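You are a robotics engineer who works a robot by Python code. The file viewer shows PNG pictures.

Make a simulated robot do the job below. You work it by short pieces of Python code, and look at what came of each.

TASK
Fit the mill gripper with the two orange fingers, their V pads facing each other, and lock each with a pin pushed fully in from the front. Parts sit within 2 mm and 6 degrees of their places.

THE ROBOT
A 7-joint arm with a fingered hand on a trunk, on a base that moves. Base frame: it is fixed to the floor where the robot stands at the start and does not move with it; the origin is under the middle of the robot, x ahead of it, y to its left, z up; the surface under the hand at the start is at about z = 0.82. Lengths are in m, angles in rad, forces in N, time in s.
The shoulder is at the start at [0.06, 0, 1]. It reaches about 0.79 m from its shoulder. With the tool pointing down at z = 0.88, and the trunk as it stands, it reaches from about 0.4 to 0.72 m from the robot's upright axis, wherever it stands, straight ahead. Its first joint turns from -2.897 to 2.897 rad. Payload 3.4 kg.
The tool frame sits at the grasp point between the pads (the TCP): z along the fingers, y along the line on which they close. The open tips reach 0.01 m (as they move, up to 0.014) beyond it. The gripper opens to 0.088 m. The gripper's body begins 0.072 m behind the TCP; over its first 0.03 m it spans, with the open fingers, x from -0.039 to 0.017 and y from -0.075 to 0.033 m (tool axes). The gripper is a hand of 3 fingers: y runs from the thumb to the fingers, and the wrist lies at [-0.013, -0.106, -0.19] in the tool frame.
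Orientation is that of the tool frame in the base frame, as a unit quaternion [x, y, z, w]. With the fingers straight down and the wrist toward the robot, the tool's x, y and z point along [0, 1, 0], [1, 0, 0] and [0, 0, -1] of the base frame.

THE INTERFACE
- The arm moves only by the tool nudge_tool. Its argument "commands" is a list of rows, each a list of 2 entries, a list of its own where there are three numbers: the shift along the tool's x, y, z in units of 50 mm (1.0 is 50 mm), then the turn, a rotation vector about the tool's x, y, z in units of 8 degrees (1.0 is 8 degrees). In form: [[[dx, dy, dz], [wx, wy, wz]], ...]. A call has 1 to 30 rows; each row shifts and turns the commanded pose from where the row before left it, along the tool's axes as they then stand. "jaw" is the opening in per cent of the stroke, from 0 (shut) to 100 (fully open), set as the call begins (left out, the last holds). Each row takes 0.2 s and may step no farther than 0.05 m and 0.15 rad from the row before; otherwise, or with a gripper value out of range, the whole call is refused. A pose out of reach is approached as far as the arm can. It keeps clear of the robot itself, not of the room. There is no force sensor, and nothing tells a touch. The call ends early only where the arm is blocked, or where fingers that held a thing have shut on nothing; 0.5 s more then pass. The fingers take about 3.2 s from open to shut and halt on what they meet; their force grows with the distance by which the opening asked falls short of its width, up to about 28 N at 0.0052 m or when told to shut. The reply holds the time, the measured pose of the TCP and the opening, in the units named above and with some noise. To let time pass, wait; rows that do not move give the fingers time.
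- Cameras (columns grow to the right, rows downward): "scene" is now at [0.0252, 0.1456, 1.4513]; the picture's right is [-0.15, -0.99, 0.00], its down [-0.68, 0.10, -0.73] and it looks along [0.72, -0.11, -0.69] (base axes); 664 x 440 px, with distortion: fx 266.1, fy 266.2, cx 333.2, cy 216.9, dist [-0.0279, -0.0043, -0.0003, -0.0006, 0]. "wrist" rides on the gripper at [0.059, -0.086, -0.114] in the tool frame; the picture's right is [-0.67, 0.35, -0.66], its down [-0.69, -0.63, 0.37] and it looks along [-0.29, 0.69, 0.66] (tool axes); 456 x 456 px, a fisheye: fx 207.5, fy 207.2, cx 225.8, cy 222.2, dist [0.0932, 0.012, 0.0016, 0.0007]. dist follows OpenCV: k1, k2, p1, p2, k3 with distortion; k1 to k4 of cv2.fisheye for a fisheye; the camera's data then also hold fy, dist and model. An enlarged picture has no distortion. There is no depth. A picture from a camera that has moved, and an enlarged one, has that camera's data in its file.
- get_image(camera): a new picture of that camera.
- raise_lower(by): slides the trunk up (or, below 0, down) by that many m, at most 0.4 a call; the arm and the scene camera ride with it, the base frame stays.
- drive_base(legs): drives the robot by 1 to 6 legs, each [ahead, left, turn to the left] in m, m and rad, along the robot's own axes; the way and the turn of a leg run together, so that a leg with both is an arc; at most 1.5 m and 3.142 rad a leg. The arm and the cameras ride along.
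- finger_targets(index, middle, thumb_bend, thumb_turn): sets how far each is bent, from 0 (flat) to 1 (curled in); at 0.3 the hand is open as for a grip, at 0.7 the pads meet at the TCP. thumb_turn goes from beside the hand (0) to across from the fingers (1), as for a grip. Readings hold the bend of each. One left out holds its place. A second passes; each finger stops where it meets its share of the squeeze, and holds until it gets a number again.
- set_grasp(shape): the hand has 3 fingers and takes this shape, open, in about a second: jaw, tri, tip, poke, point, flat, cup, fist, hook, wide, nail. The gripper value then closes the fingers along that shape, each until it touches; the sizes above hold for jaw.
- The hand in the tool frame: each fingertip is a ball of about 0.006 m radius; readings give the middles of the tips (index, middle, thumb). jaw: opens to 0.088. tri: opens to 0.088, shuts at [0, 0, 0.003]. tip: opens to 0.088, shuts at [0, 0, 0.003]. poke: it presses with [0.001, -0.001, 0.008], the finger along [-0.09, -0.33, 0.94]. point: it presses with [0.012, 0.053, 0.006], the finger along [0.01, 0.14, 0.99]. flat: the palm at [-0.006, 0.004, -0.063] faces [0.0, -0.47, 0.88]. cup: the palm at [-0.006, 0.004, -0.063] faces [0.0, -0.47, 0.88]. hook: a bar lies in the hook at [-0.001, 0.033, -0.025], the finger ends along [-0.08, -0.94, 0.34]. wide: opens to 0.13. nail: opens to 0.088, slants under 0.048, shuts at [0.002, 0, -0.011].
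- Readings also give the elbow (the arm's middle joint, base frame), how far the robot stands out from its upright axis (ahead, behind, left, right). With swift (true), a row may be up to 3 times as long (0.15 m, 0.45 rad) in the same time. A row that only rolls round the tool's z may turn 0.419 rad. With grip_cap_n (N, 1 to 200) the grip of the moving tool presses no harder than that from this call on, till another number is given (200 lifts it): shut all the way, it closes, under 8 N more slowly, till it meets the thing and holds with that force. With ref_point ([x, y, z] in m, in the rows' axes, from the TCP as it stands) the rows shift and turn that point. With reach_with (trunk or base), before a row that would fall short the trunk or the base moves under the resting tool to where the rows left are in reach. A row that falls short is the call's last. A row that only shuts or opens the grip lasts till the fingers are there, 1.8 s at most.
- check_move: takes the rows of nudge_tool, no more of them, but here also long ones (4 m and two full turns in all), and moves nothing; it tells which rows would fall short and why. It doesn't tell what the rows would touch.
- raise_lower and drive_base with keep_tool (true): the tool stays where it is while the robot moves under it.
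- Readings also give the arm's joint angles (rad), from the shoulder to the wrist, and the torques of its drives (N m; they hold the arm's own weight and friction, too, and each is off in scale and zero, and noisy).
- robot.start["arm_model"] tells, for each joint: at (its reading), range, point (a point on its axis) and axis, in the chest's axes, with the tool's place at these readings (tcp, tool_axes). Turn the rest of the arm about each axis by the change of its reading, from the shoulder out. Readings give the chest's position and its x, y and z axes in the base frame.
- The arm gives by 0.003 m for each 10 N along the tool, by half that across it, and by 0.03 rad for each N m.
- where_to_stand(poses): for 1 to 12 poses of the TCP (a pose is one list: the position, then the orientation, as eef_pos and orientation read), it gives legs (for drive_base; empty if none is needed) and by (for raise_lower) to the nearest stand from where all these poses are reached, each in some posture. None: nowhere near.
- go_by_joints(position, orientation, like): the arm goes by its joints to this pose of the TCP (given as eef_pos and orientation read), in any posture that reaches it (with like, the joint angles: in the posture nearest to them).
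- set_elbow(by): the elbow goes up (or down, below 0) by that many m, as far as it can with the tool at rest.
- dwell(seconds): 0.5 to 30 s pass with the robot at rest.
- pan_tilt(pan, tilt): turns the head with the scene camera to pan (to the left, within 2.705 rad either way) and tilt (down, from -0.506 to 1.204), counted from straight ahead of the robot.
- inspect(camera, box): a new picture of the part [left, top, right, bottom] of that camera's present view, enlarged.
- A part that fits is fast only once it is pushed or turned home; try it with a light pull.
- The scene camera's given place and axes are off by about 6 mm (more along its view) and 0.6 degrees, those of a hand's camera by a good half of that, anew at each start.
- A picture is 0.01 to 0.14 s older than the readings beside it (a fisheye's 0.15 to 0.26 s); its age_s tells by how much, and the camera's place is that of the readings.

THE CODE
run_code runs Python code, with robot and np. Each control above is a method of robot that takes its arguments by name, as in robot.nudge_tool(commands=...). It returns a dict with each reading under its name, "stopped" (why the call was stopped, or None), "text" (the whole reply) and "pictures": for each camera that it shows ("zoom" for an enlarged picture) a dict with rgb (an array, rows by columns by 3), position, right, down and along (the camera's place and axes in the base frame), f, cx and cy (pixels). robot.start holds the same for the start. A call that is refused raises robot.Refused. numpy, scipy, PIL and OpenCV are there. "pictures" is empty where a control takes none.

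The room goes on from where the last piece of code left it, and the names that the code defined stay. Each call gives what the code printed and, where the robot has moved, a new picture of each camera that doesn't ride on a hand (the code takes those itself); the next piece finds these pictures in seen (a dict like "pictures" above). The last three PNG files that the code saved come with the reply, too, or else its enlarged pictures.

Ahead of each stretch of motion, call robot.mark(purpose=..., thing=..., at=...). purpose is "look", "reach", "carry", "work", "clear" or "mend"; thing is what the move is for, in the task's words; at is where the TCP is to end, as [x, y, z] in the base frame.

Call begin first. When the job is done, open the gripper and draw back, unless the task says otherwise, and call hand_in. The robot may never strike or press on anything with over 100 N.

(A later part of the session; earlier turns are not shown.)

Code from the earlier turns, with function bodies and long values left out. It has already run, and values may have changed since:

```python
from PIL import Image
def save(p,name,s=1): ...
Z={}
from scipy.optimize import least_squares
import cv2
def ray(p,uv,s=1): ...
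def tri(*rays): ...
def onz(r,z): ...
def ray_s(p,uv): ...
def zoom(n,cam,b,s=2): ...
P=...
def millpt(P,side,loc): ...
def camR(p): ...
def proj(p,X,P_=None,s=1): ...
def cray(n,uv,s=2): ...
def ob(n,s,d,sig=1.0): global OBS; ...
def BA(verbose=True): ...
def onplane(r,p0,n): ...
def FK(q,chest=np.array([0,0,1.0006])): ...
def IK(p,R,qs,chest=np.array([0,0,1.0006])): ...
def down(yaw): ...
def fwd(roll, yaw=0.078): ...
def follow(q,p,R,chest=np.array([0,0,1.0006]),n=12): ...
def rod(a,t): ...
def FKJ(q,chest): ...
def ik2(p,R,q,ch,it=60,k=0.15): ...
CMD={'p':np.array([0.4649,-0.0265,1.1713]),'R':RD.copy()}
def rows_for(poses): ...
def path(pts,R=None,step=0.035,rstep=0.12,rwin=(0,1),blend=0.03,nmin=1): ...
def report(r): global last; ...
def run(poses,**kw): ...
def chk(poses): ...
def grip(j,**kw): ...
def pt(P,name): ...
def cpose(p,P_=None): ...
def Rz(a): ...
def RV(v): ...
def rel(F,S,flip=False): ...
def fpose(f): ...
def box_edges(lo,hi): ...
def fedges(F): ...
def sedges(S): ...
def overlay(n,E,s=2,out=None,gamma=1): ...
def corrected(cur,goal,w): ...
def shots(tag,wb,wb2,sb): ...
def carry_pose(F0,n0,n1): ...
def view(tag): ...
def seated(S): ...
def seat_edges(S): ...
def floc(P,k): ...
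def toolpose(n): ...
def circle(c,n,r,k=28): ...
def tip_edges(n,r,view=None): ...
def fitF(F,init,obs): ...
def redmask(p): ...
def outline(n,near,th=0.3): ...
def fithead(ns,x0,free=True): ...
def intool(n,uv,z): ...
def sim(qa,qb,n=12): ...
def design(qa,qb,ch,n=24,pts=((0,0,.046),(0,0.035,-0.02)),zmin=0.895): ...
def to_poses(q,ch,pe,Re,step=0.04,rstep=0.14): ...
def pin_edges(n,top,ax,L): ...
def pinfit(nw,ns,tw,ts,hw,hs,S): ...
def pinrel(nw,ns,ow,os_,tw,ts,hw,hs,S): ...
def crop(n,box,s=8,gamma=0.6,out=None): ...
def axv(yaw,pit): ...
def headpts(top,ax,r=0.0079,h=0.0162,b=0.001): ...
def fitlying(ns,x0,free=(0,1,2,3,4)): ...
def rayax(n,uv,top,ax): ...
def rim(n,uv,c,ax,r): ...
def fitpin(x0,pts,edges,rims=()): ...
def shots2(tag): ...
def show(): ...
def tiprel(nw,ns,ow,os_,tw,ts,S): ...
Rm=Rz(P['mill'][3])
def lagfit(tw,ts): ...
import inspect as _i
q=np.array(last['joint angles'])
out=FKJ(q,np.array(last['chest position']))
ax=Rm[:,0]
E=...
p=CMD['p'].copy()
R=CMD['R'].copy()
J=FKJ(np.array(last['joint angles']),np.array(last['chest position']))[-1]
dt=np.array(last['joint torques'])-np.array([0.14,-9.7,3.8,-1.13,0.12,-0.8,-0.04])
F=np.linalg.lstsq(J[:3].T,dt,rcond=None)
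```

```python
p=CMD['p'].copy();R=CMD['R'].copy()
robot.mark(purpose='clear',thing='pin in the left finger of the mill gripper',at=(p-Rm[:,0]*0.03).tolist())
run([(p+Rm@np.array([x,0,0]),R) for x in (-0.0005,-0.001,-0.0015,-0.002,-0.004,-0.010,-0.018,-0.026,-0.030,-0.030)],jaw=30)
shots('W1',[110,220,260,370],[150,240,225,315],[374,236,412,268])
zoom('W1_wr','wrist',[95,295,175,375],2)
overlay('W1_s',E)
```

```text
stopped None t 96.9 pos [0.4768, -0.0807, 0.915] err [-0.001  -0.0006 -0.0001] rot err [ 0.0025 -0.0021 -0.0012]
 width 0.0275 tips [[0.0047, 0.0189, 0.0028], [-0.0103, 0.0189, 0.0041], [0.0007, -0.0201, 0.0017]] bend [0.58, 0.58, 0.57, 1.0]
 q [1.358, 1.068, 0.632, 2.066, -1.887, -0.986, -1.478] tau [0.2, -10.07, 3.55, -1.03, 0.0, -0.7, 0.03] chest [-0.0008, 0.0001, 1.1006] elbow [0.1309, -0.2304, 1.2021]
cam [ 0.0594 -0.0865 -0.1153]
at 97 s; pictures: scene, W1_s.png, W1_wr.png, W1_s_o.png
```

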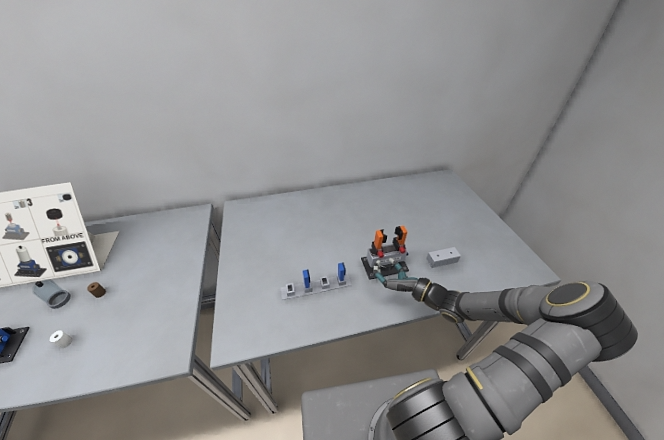

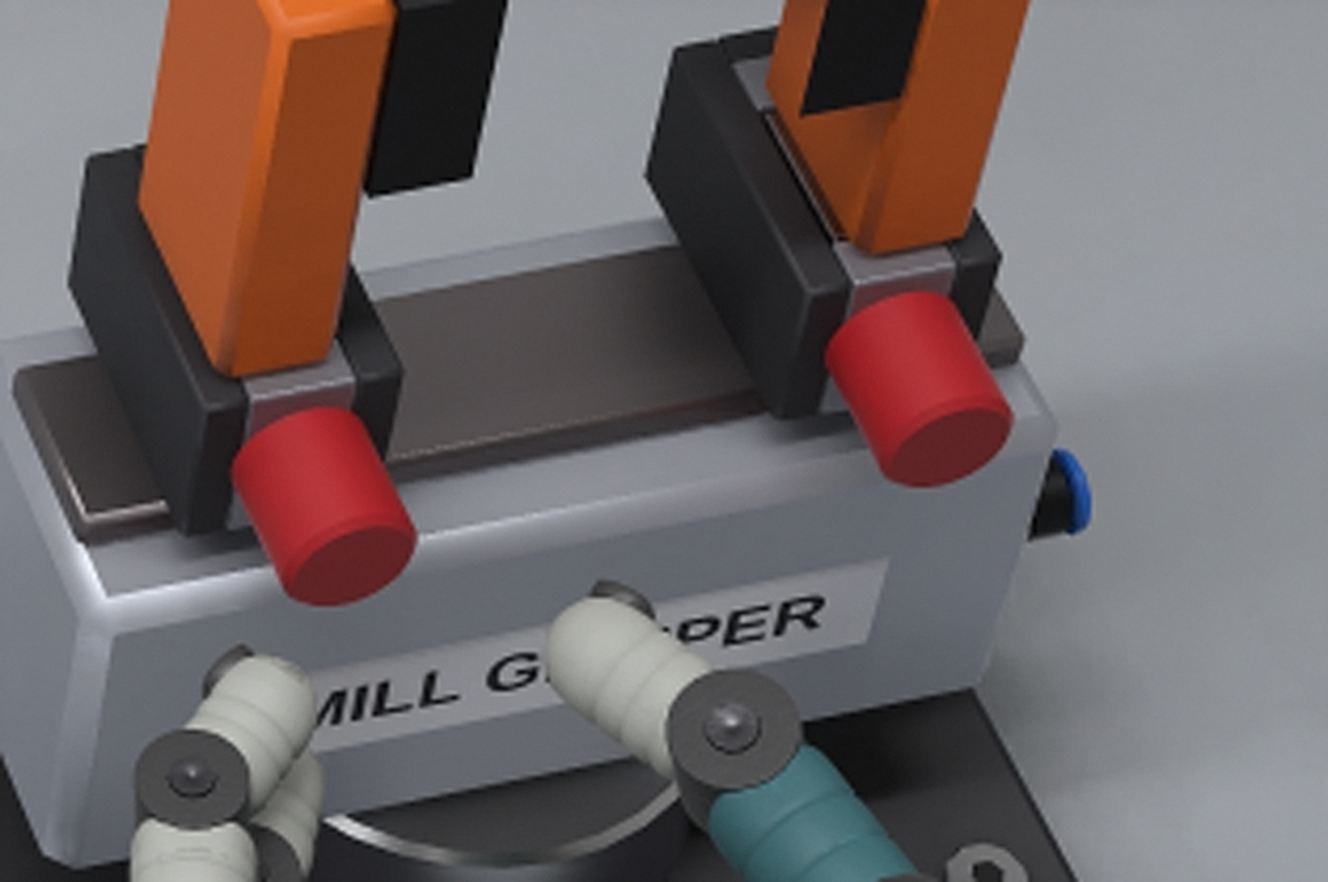

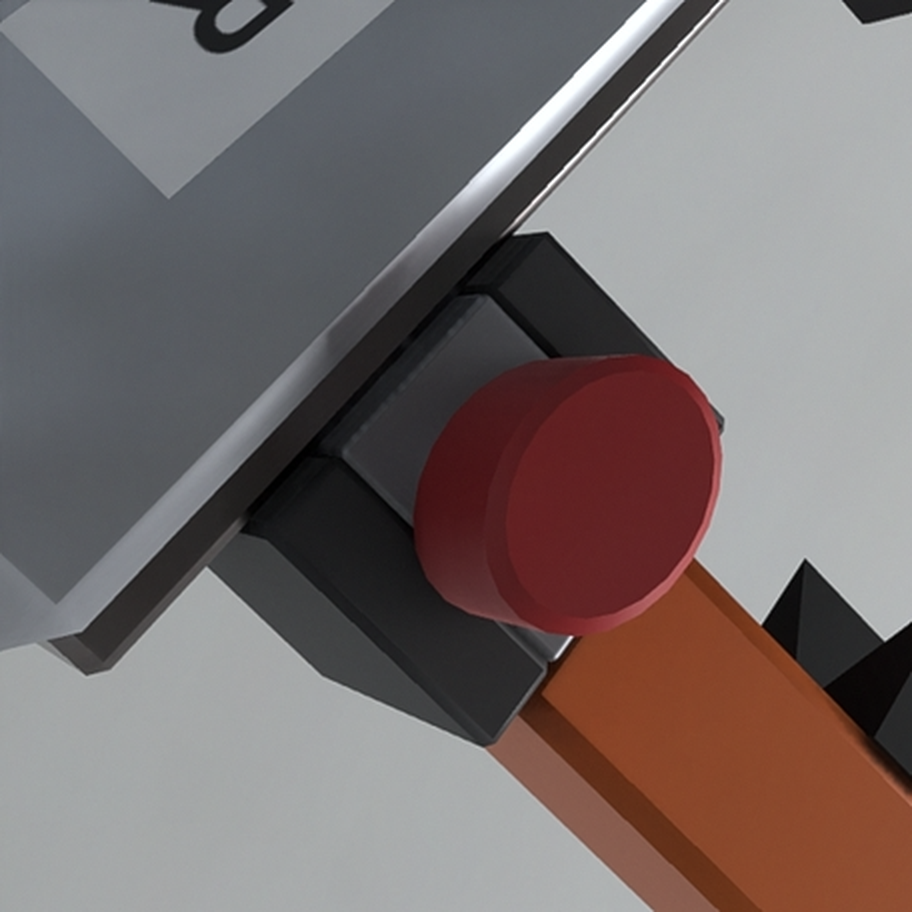

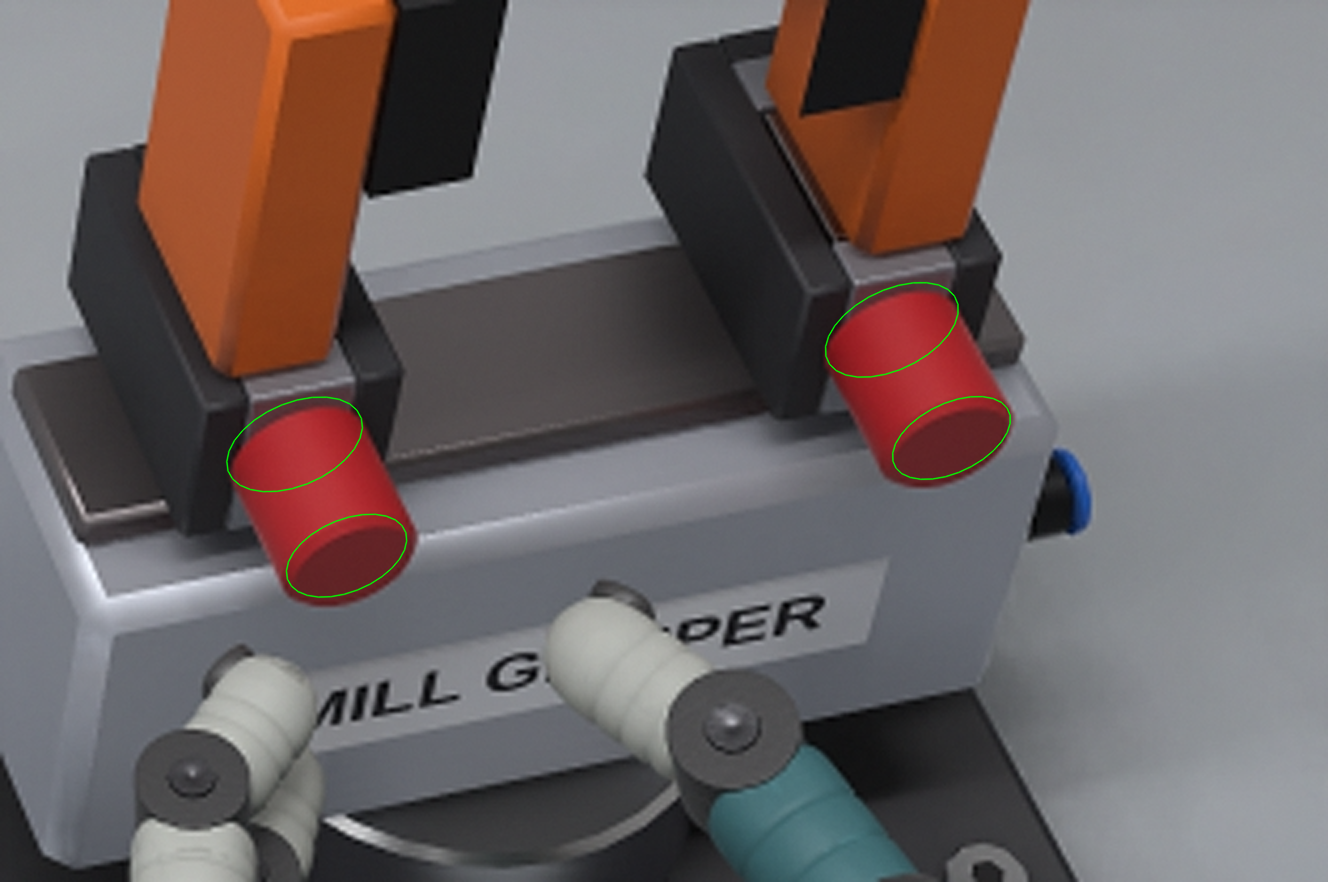

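```python
zoom('W2_w','wrist',[100,220,260,380],2)
zoom('W2_w2','wrist',[165,235,240,310],2)
im=cv2.resize(Z['W2_w2']['rgb'],None,fx=2,fy=2,interpolation=cv2.INTER_CUBIC)
Image.fromarray((255*(im/255.)**0.6).astype(np.uint8)).save('W2_w2g.png')
print([k for k in Z.keys()][-40:])
```

```text
['J_s', 'J_s2', 'J_w2', 'K_w', 'K_s', 'M_w', 'N_w', 'N_s', 'O_w', 'O_w2', 'O_s', 'Q_w', 'Q_w2', 'Q_s', 'T_w', 'T_w2', 'T_s', 'U_w', 'U_w2', 'U_s', 'V1_w', 'V1_w2', 'V1_s', 'V2_w', 'V2_w2', 'V2_s', 'V3_w', 'V3_w2', 'V3_s', 'V3_s2', 'V3_wr', 'V4_w', 'V4_w2', 'V4_s', 'W1_w', 'W1_w2', 'W1_s', 'W1_wr', 'W2_w', 'W2_w2']
at 97 s; pictures: W2_w.png, W2_w2.png, W2_w2g.png
```

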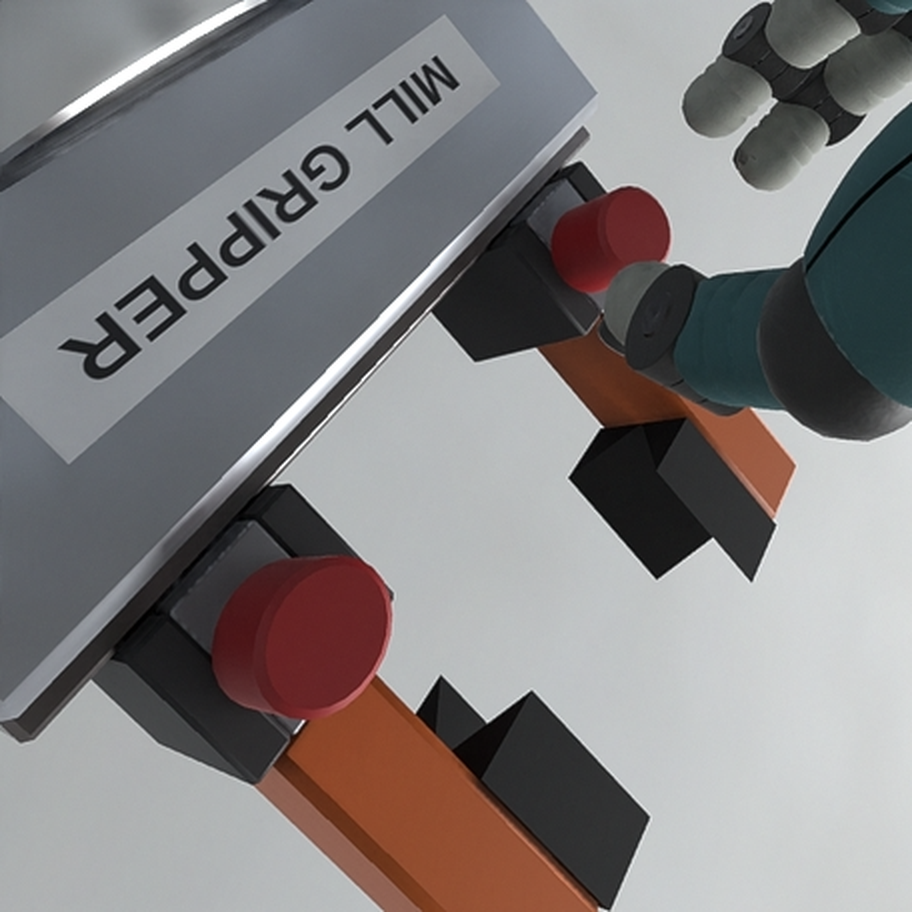

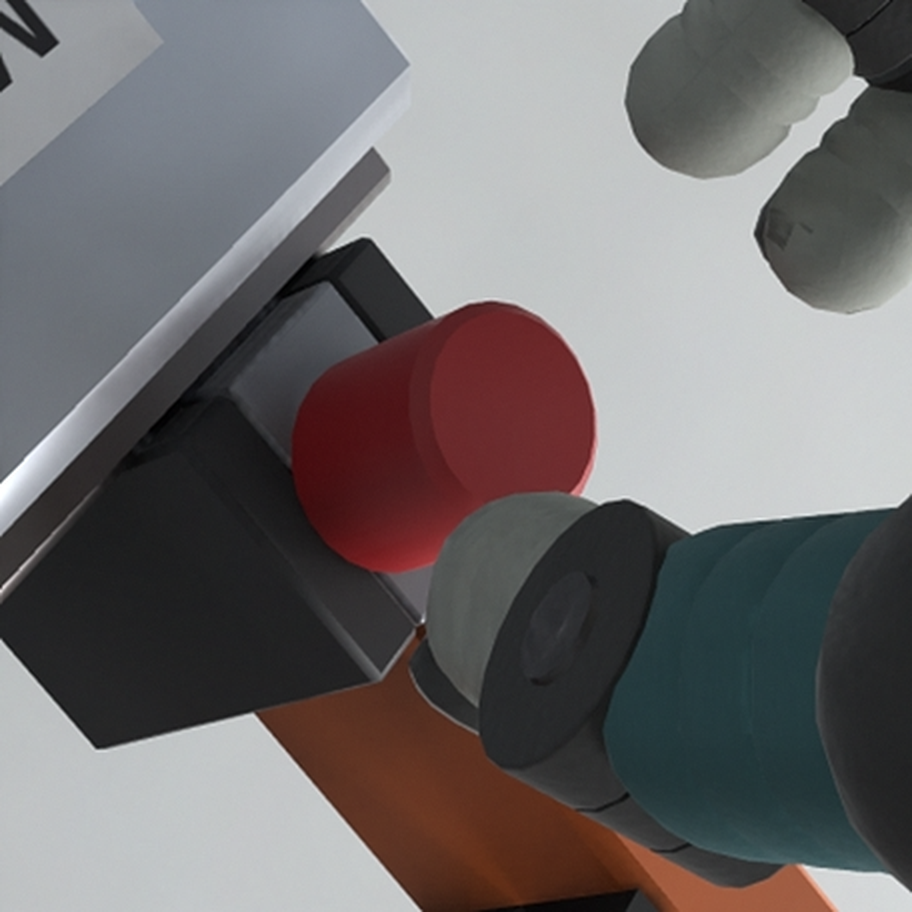

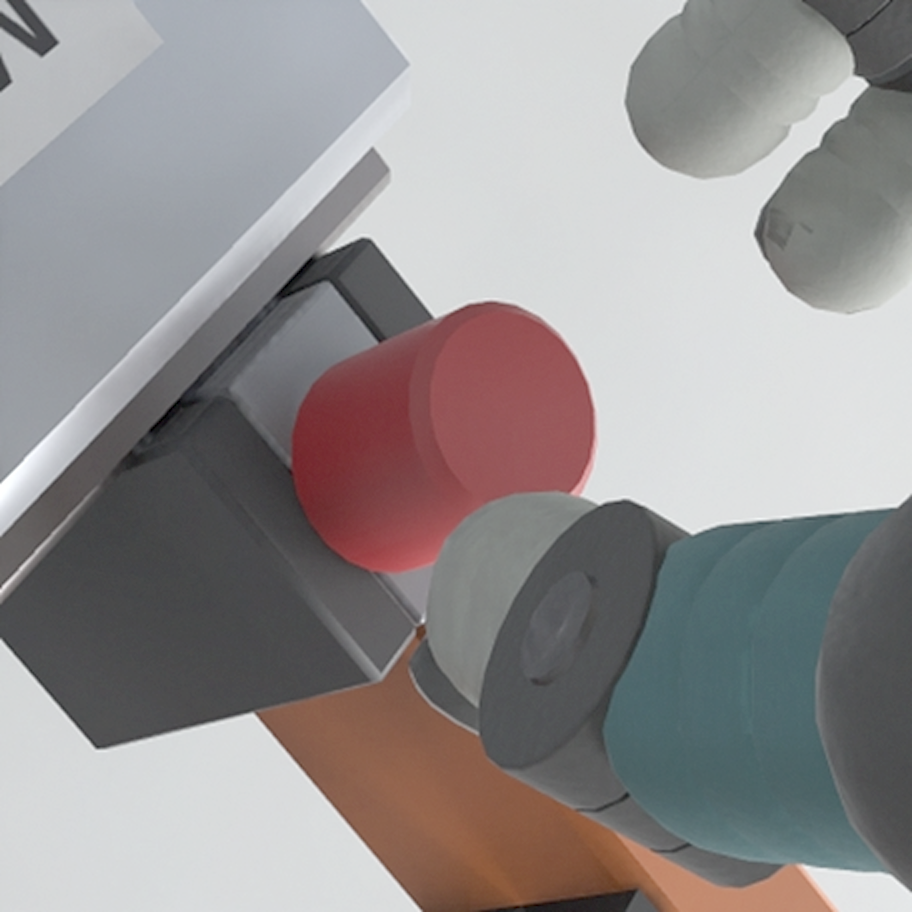

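```python
from scipy.spatial import ConvexHull
zoom('W2_wr','wrist',[95,295,175,375],2)
zoom('W2_s','scene',[374,236,412,268],2)
# image offsets: observed socket features minus model
def off(n,d): 
    e=np.array([np.array(uv)-proj(Z[n],pt(P,k),s=2) for k,uv in d.items()]);print(n,np.round(e,1).tolist());return e.mean(0)
oV1=off('V1_w2',{'L.h':(405,447),'L.fr':(440,607),'L.dl':(345,262),'L.dr':(248,372)})
oL=off('W2_w2',{'L.h':(386.5,465),'L.fr':(419,624),'L.dl':(328,282),'L.dr':(230,390)})
oR=off('W1_wr',{'R.fr':(557,660),'R.dl':(486,294),'R.dr':(342,452)})
oR3=off('V3_wr',{'R.fr':(495,643),'R.dl':(405,210),'R.dr':(248,400)})
oS=off('V1_s',{'L.h':(652,372)})
def model(x,side,L=0.016,c=0.001,c2=0.0005,r=0.008):
    h=pt(P,side+'.h');a=Rm@np.array([1,x[3],x[4]]);a/=np.linalg.norm(a)
    o=h+Rm@(x[:3]*1e-3)
    pts=[]
    for d,rr in ((0,r-c2),(c2,r),(L-c,r),(L,r-c)):
        pts+=[p for p,_ in circle(o-a*d,a,rr,48)]
    return np.array(pts)
def sdist(U,uv):
    h=ConvexHull(U);return (uv@h.equations[:,:2].T+h.equations[:,2]).max(1)
def fitgap(side,views,L=None,c2=None):
    ax=Rm[:,0];C={n:outline(n,pt(P,side+'.h')-ax*0.008,0.25)[::3] for n in views}
    def res(x):
        M=model(x,side,L=(L or x[5]*1e-3),c2=(c2 if c2 is not None else x[6]*1e-3),r=x[7]*1e-3)
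        return np.concatenate([sdist(proj(Z[n],M,s=2)+o,C[n]) for n,o in views.items()]+[[0.01*(x[5]-16),0.01*(x[6]-0.5)]])
    s=least_squares(res,np.array([0,0,0,0,0,16,0.5,8.]),loss='cauchy',f_scale=1.5,diff_step=None,x_scale=[1,1,1,.05,.05,1,1,1])
    print(side,L,c2,np.round(s.x,3),'med',np.median(abs(s.fun)).round(2));return s.x
for L_,c2_ in ((None,None),(0.016,0.001),(0.016,0.0),(0.0162,0.0005)):
    xL=fitgap('L',{'W2_w2':oL,'W2_s':oS},L_,c2_)
    xR=fitgap('R',{'W1_wr':oR,'V3_wr':oR3,'W2_s':oS},L_,c2_)
```

```text
V1_w2 [[7.6, 16.9], [7.9, 17.3], [6.1, 17.0], [9.5, 17.5]]
W2_w2 [[25.4, 1.6], [24.7, 3.2], [23.5, 1.1], [26.1, -0.2]]
W1_wr [[23.3, 8.7], [15.5, 6.0], [16.9, 5.9]]
V3_wr [[14.2, -18.1], [9.3, -11.4], [13.2, -14.3]]
V1_s [[0.4, 3.7]]
L None None [ 5.154 -0.069 -0.116  0.022  0.037 21.687  5.392  8.021] med 0.6
R None None [ 4.794  0.002 -0.232 -0.002  0.024 20.91   4.651  8.021] med 6.59
L 0.016 0.001 [-0.181 -0.646 -0.727 -0.029 -0.013 16.     0.5    8.207] med 1.85
R 0.016 0.001 [ 1.059 -0.076 -0.422 -0.024 -0.01  16.     0.5    8.062] med 9.31
L 0.016 0.0 [-0.427 -0.313 -0.395  0.006  0.027 16.     0.5    8.06 ] med 0.71
R 0.016 0.0 [ 0.214  0.049 -0.273  0.008  0.046 16.     0.5    8.019] med 6.46
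L 0.0162 0.0005 [-0.146 -0.436 -0.459 -0.007  0.017 16.     0.5    8.101] med 0.93
R 0.0162 0.0005 [ 0.52  -0.032 -0.386 -0.011  0.007 16.     0.5    8.053] med 6.06
at 97 s; pictures: W2_wr.png, W2_s.png
```

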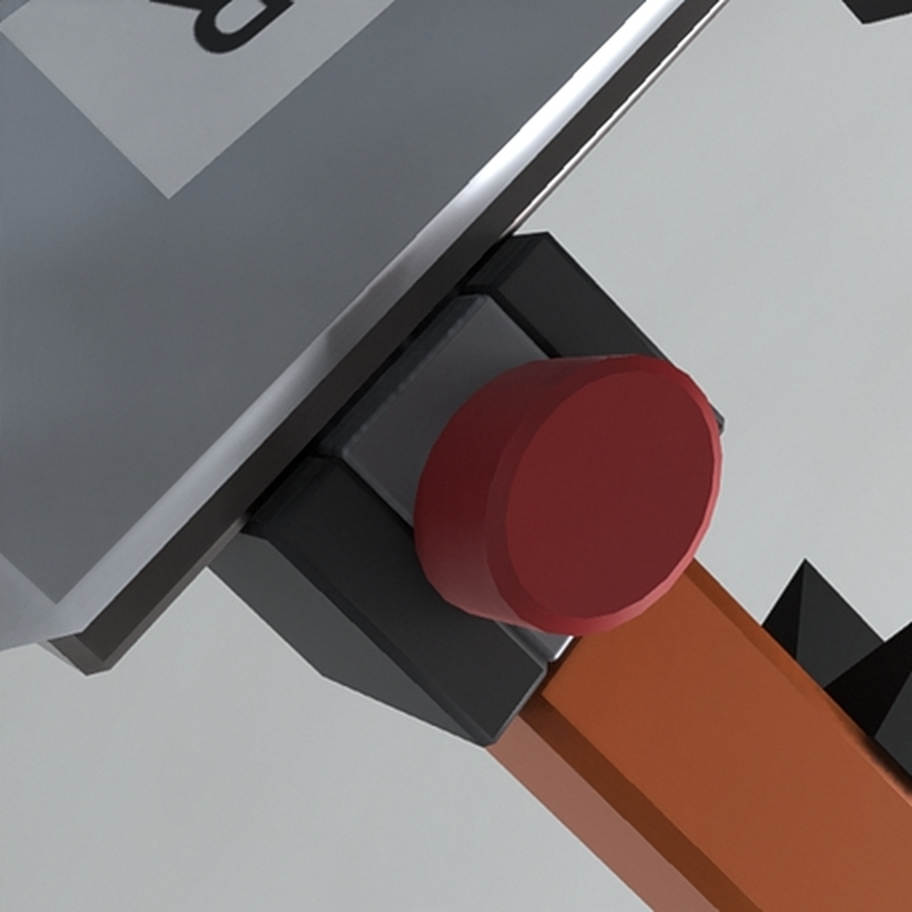

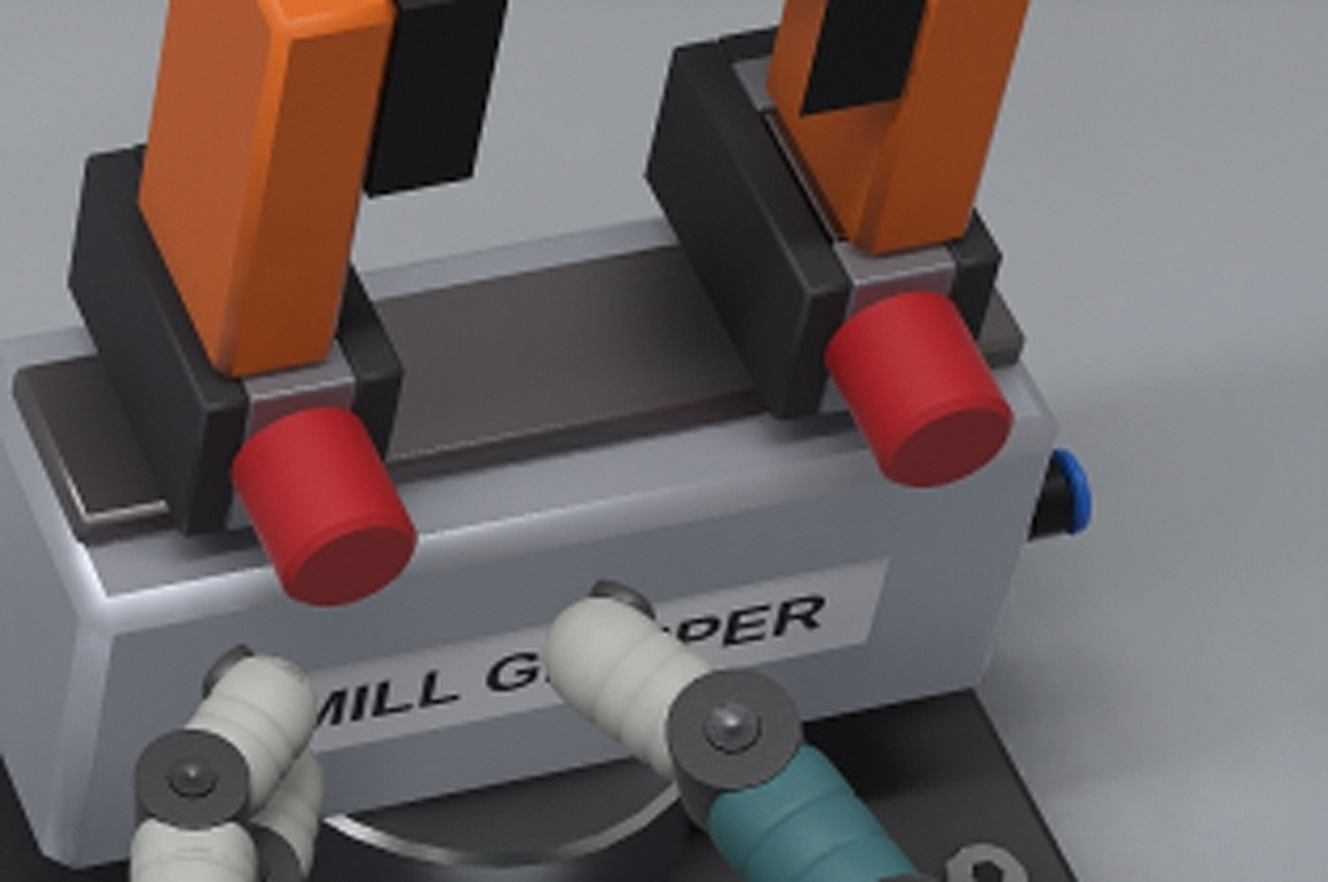

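```python
p=CMD['p'].copy();R=CMD['R'].copy()
poses=[(p+Rm@np.array([x,0,z]),R) for x,z in ((-0.005,0),(-0.014,0.001),(-0.026,0.005),(-0.038,0.012),(-0.05,0.021),(-0.06,0.03),(-0.067,0.037),(-0.07,0.04))]
print(chk(poses))
robot.mark(purpose='clear',thing='mill gripper with its two orange fingers pinned',at=poses[-1][0].tolist())
run(poses,jaw=100)
zoom('X_all','scene',[270,205,480,315],2)
zoom('X_s','scene',[358,220,420,282],2)
overlay('X_s',seat_edges('L')+seat_edges('R')+E)
```

```text
8 every row is in reach
fingertips at the last pose, as now bent (base frame): [[0.409, -0.068, 0.947], [0.409, -0.066, 0.962], [0.412, -0.106, 0.958]]
True
stopped None t 98.9 pos [0.4073, -0.0858, 0.9551] err [-0.0008  0.0001 -0.    ] rot err [ 0.0025 -0.0021 -0.0012]
 width 0.0874 tips [[0.0053, 0.0478, 0.003], [-0.0093, 0.0489, 0.0032], [0.0002, -0.0501, 0.0011]] bend [0.31, 0.3, 0.33, 0.97]
 q [1.559, 0.829, 0.628, 2.313, -1.953, -1.098, -1.471] tau [0.51, -8.29, 2.74, -0.89, 0.05, -0.75, 0.04] chest [-0.0008, -0.0004, 1.1001] elbow [0.0795, -0.2113, 1.2565]
at 99 s; pictures: scene, X_all.png, X_s.png, X_s_o.png
```

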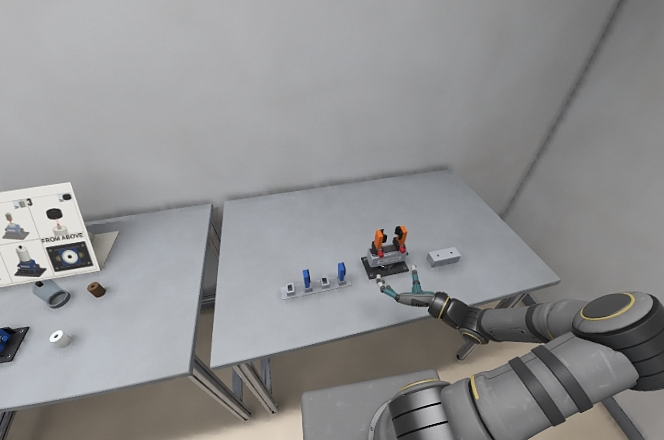

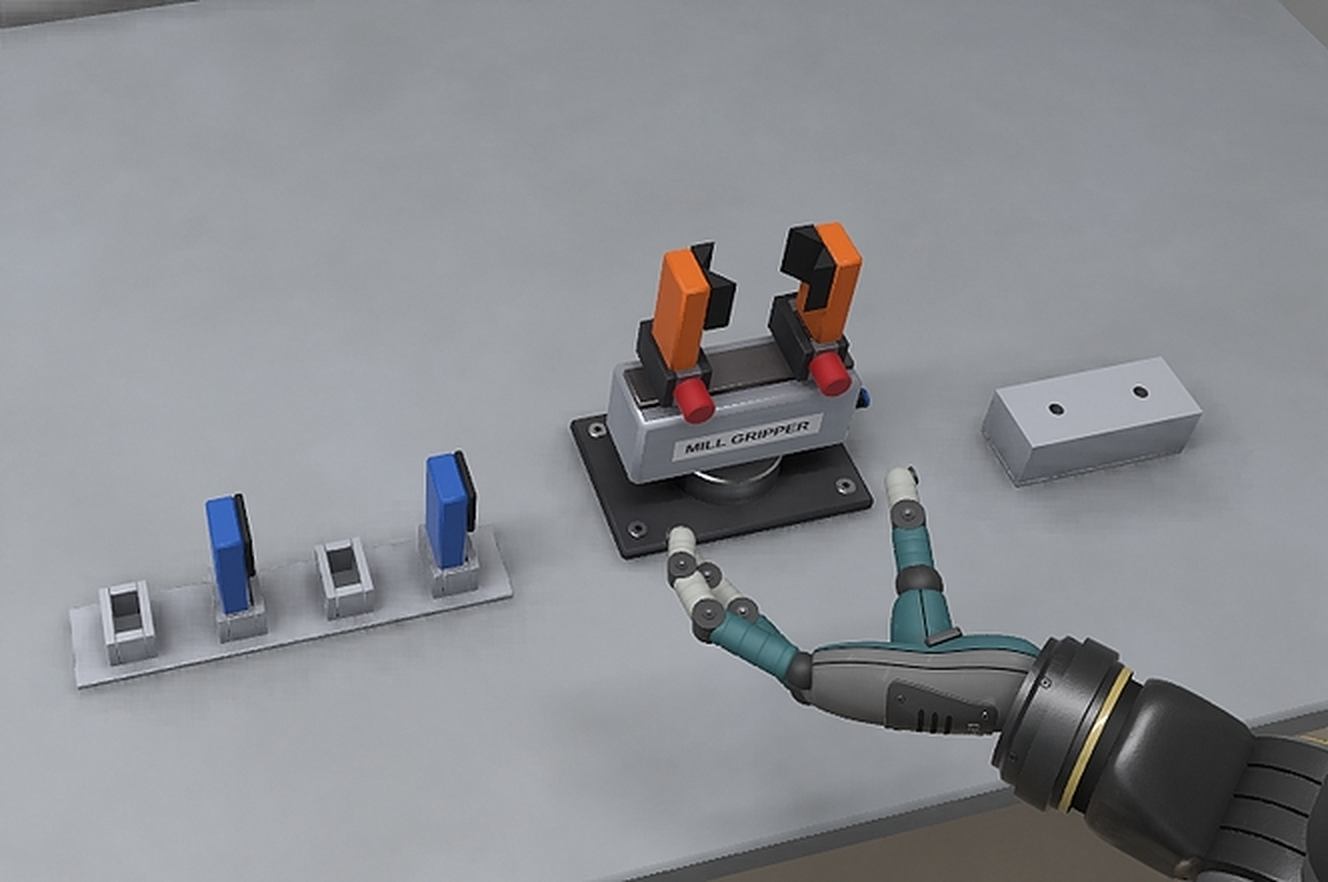

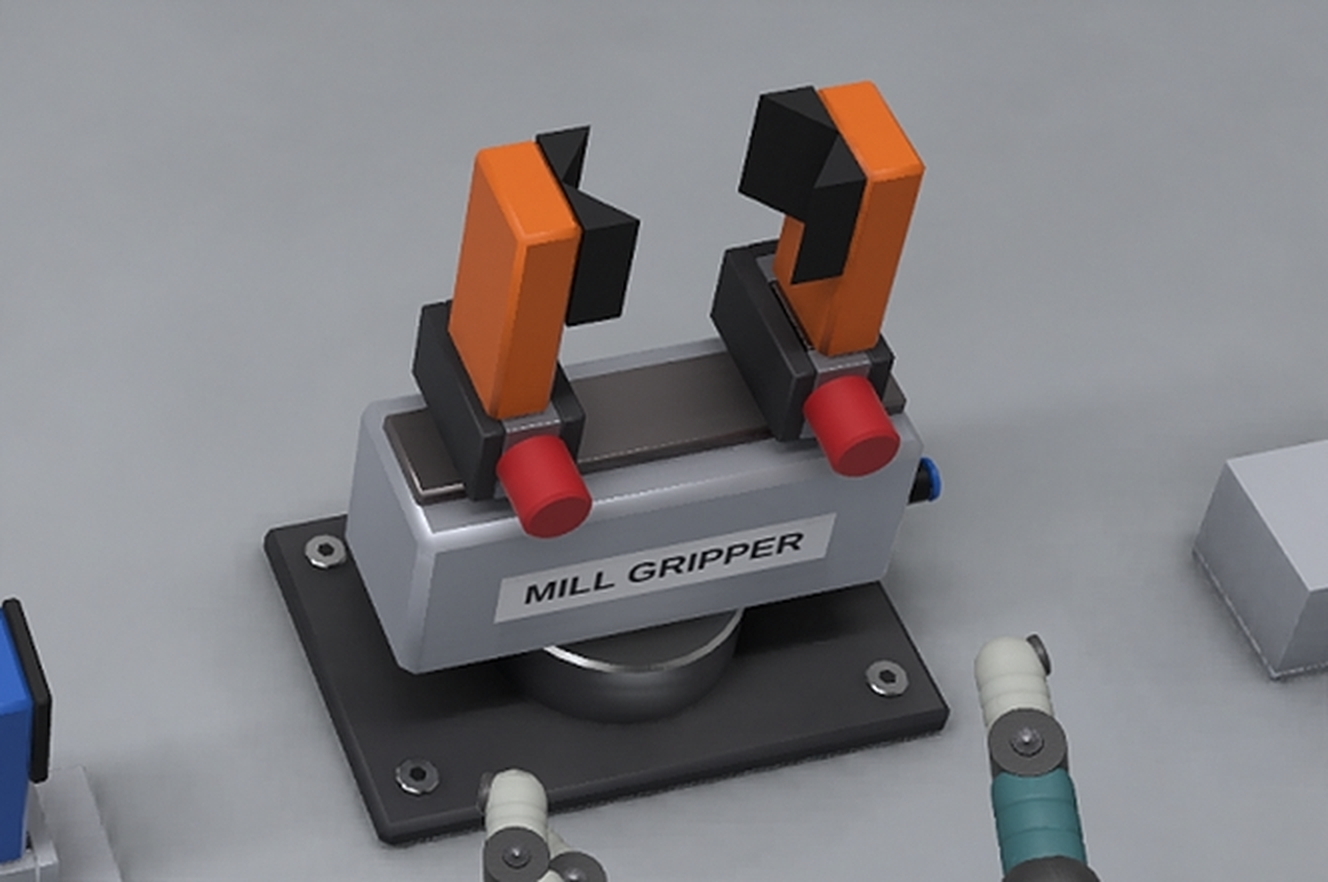

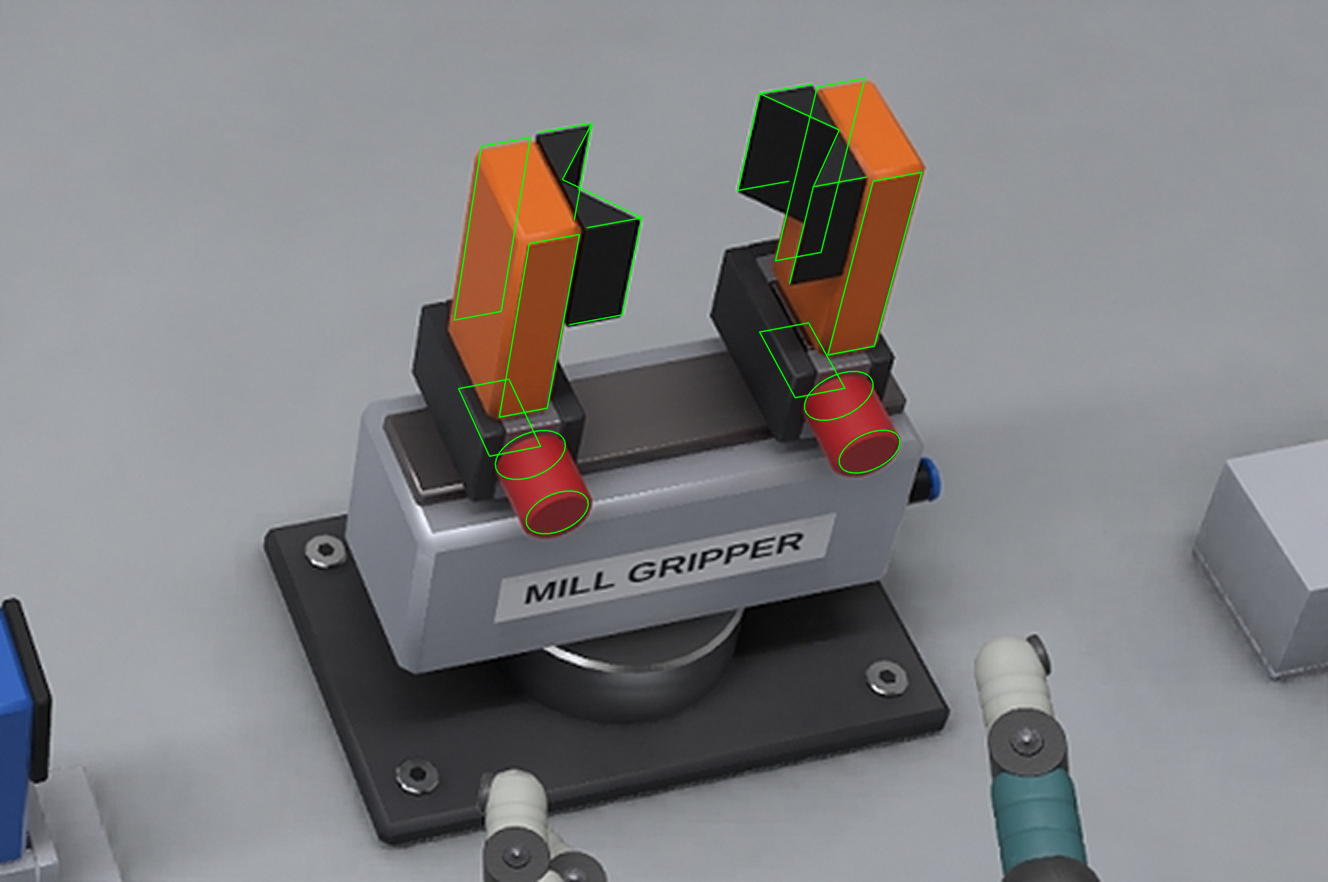

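Request:
hand_in()

```text
Handed in.
```

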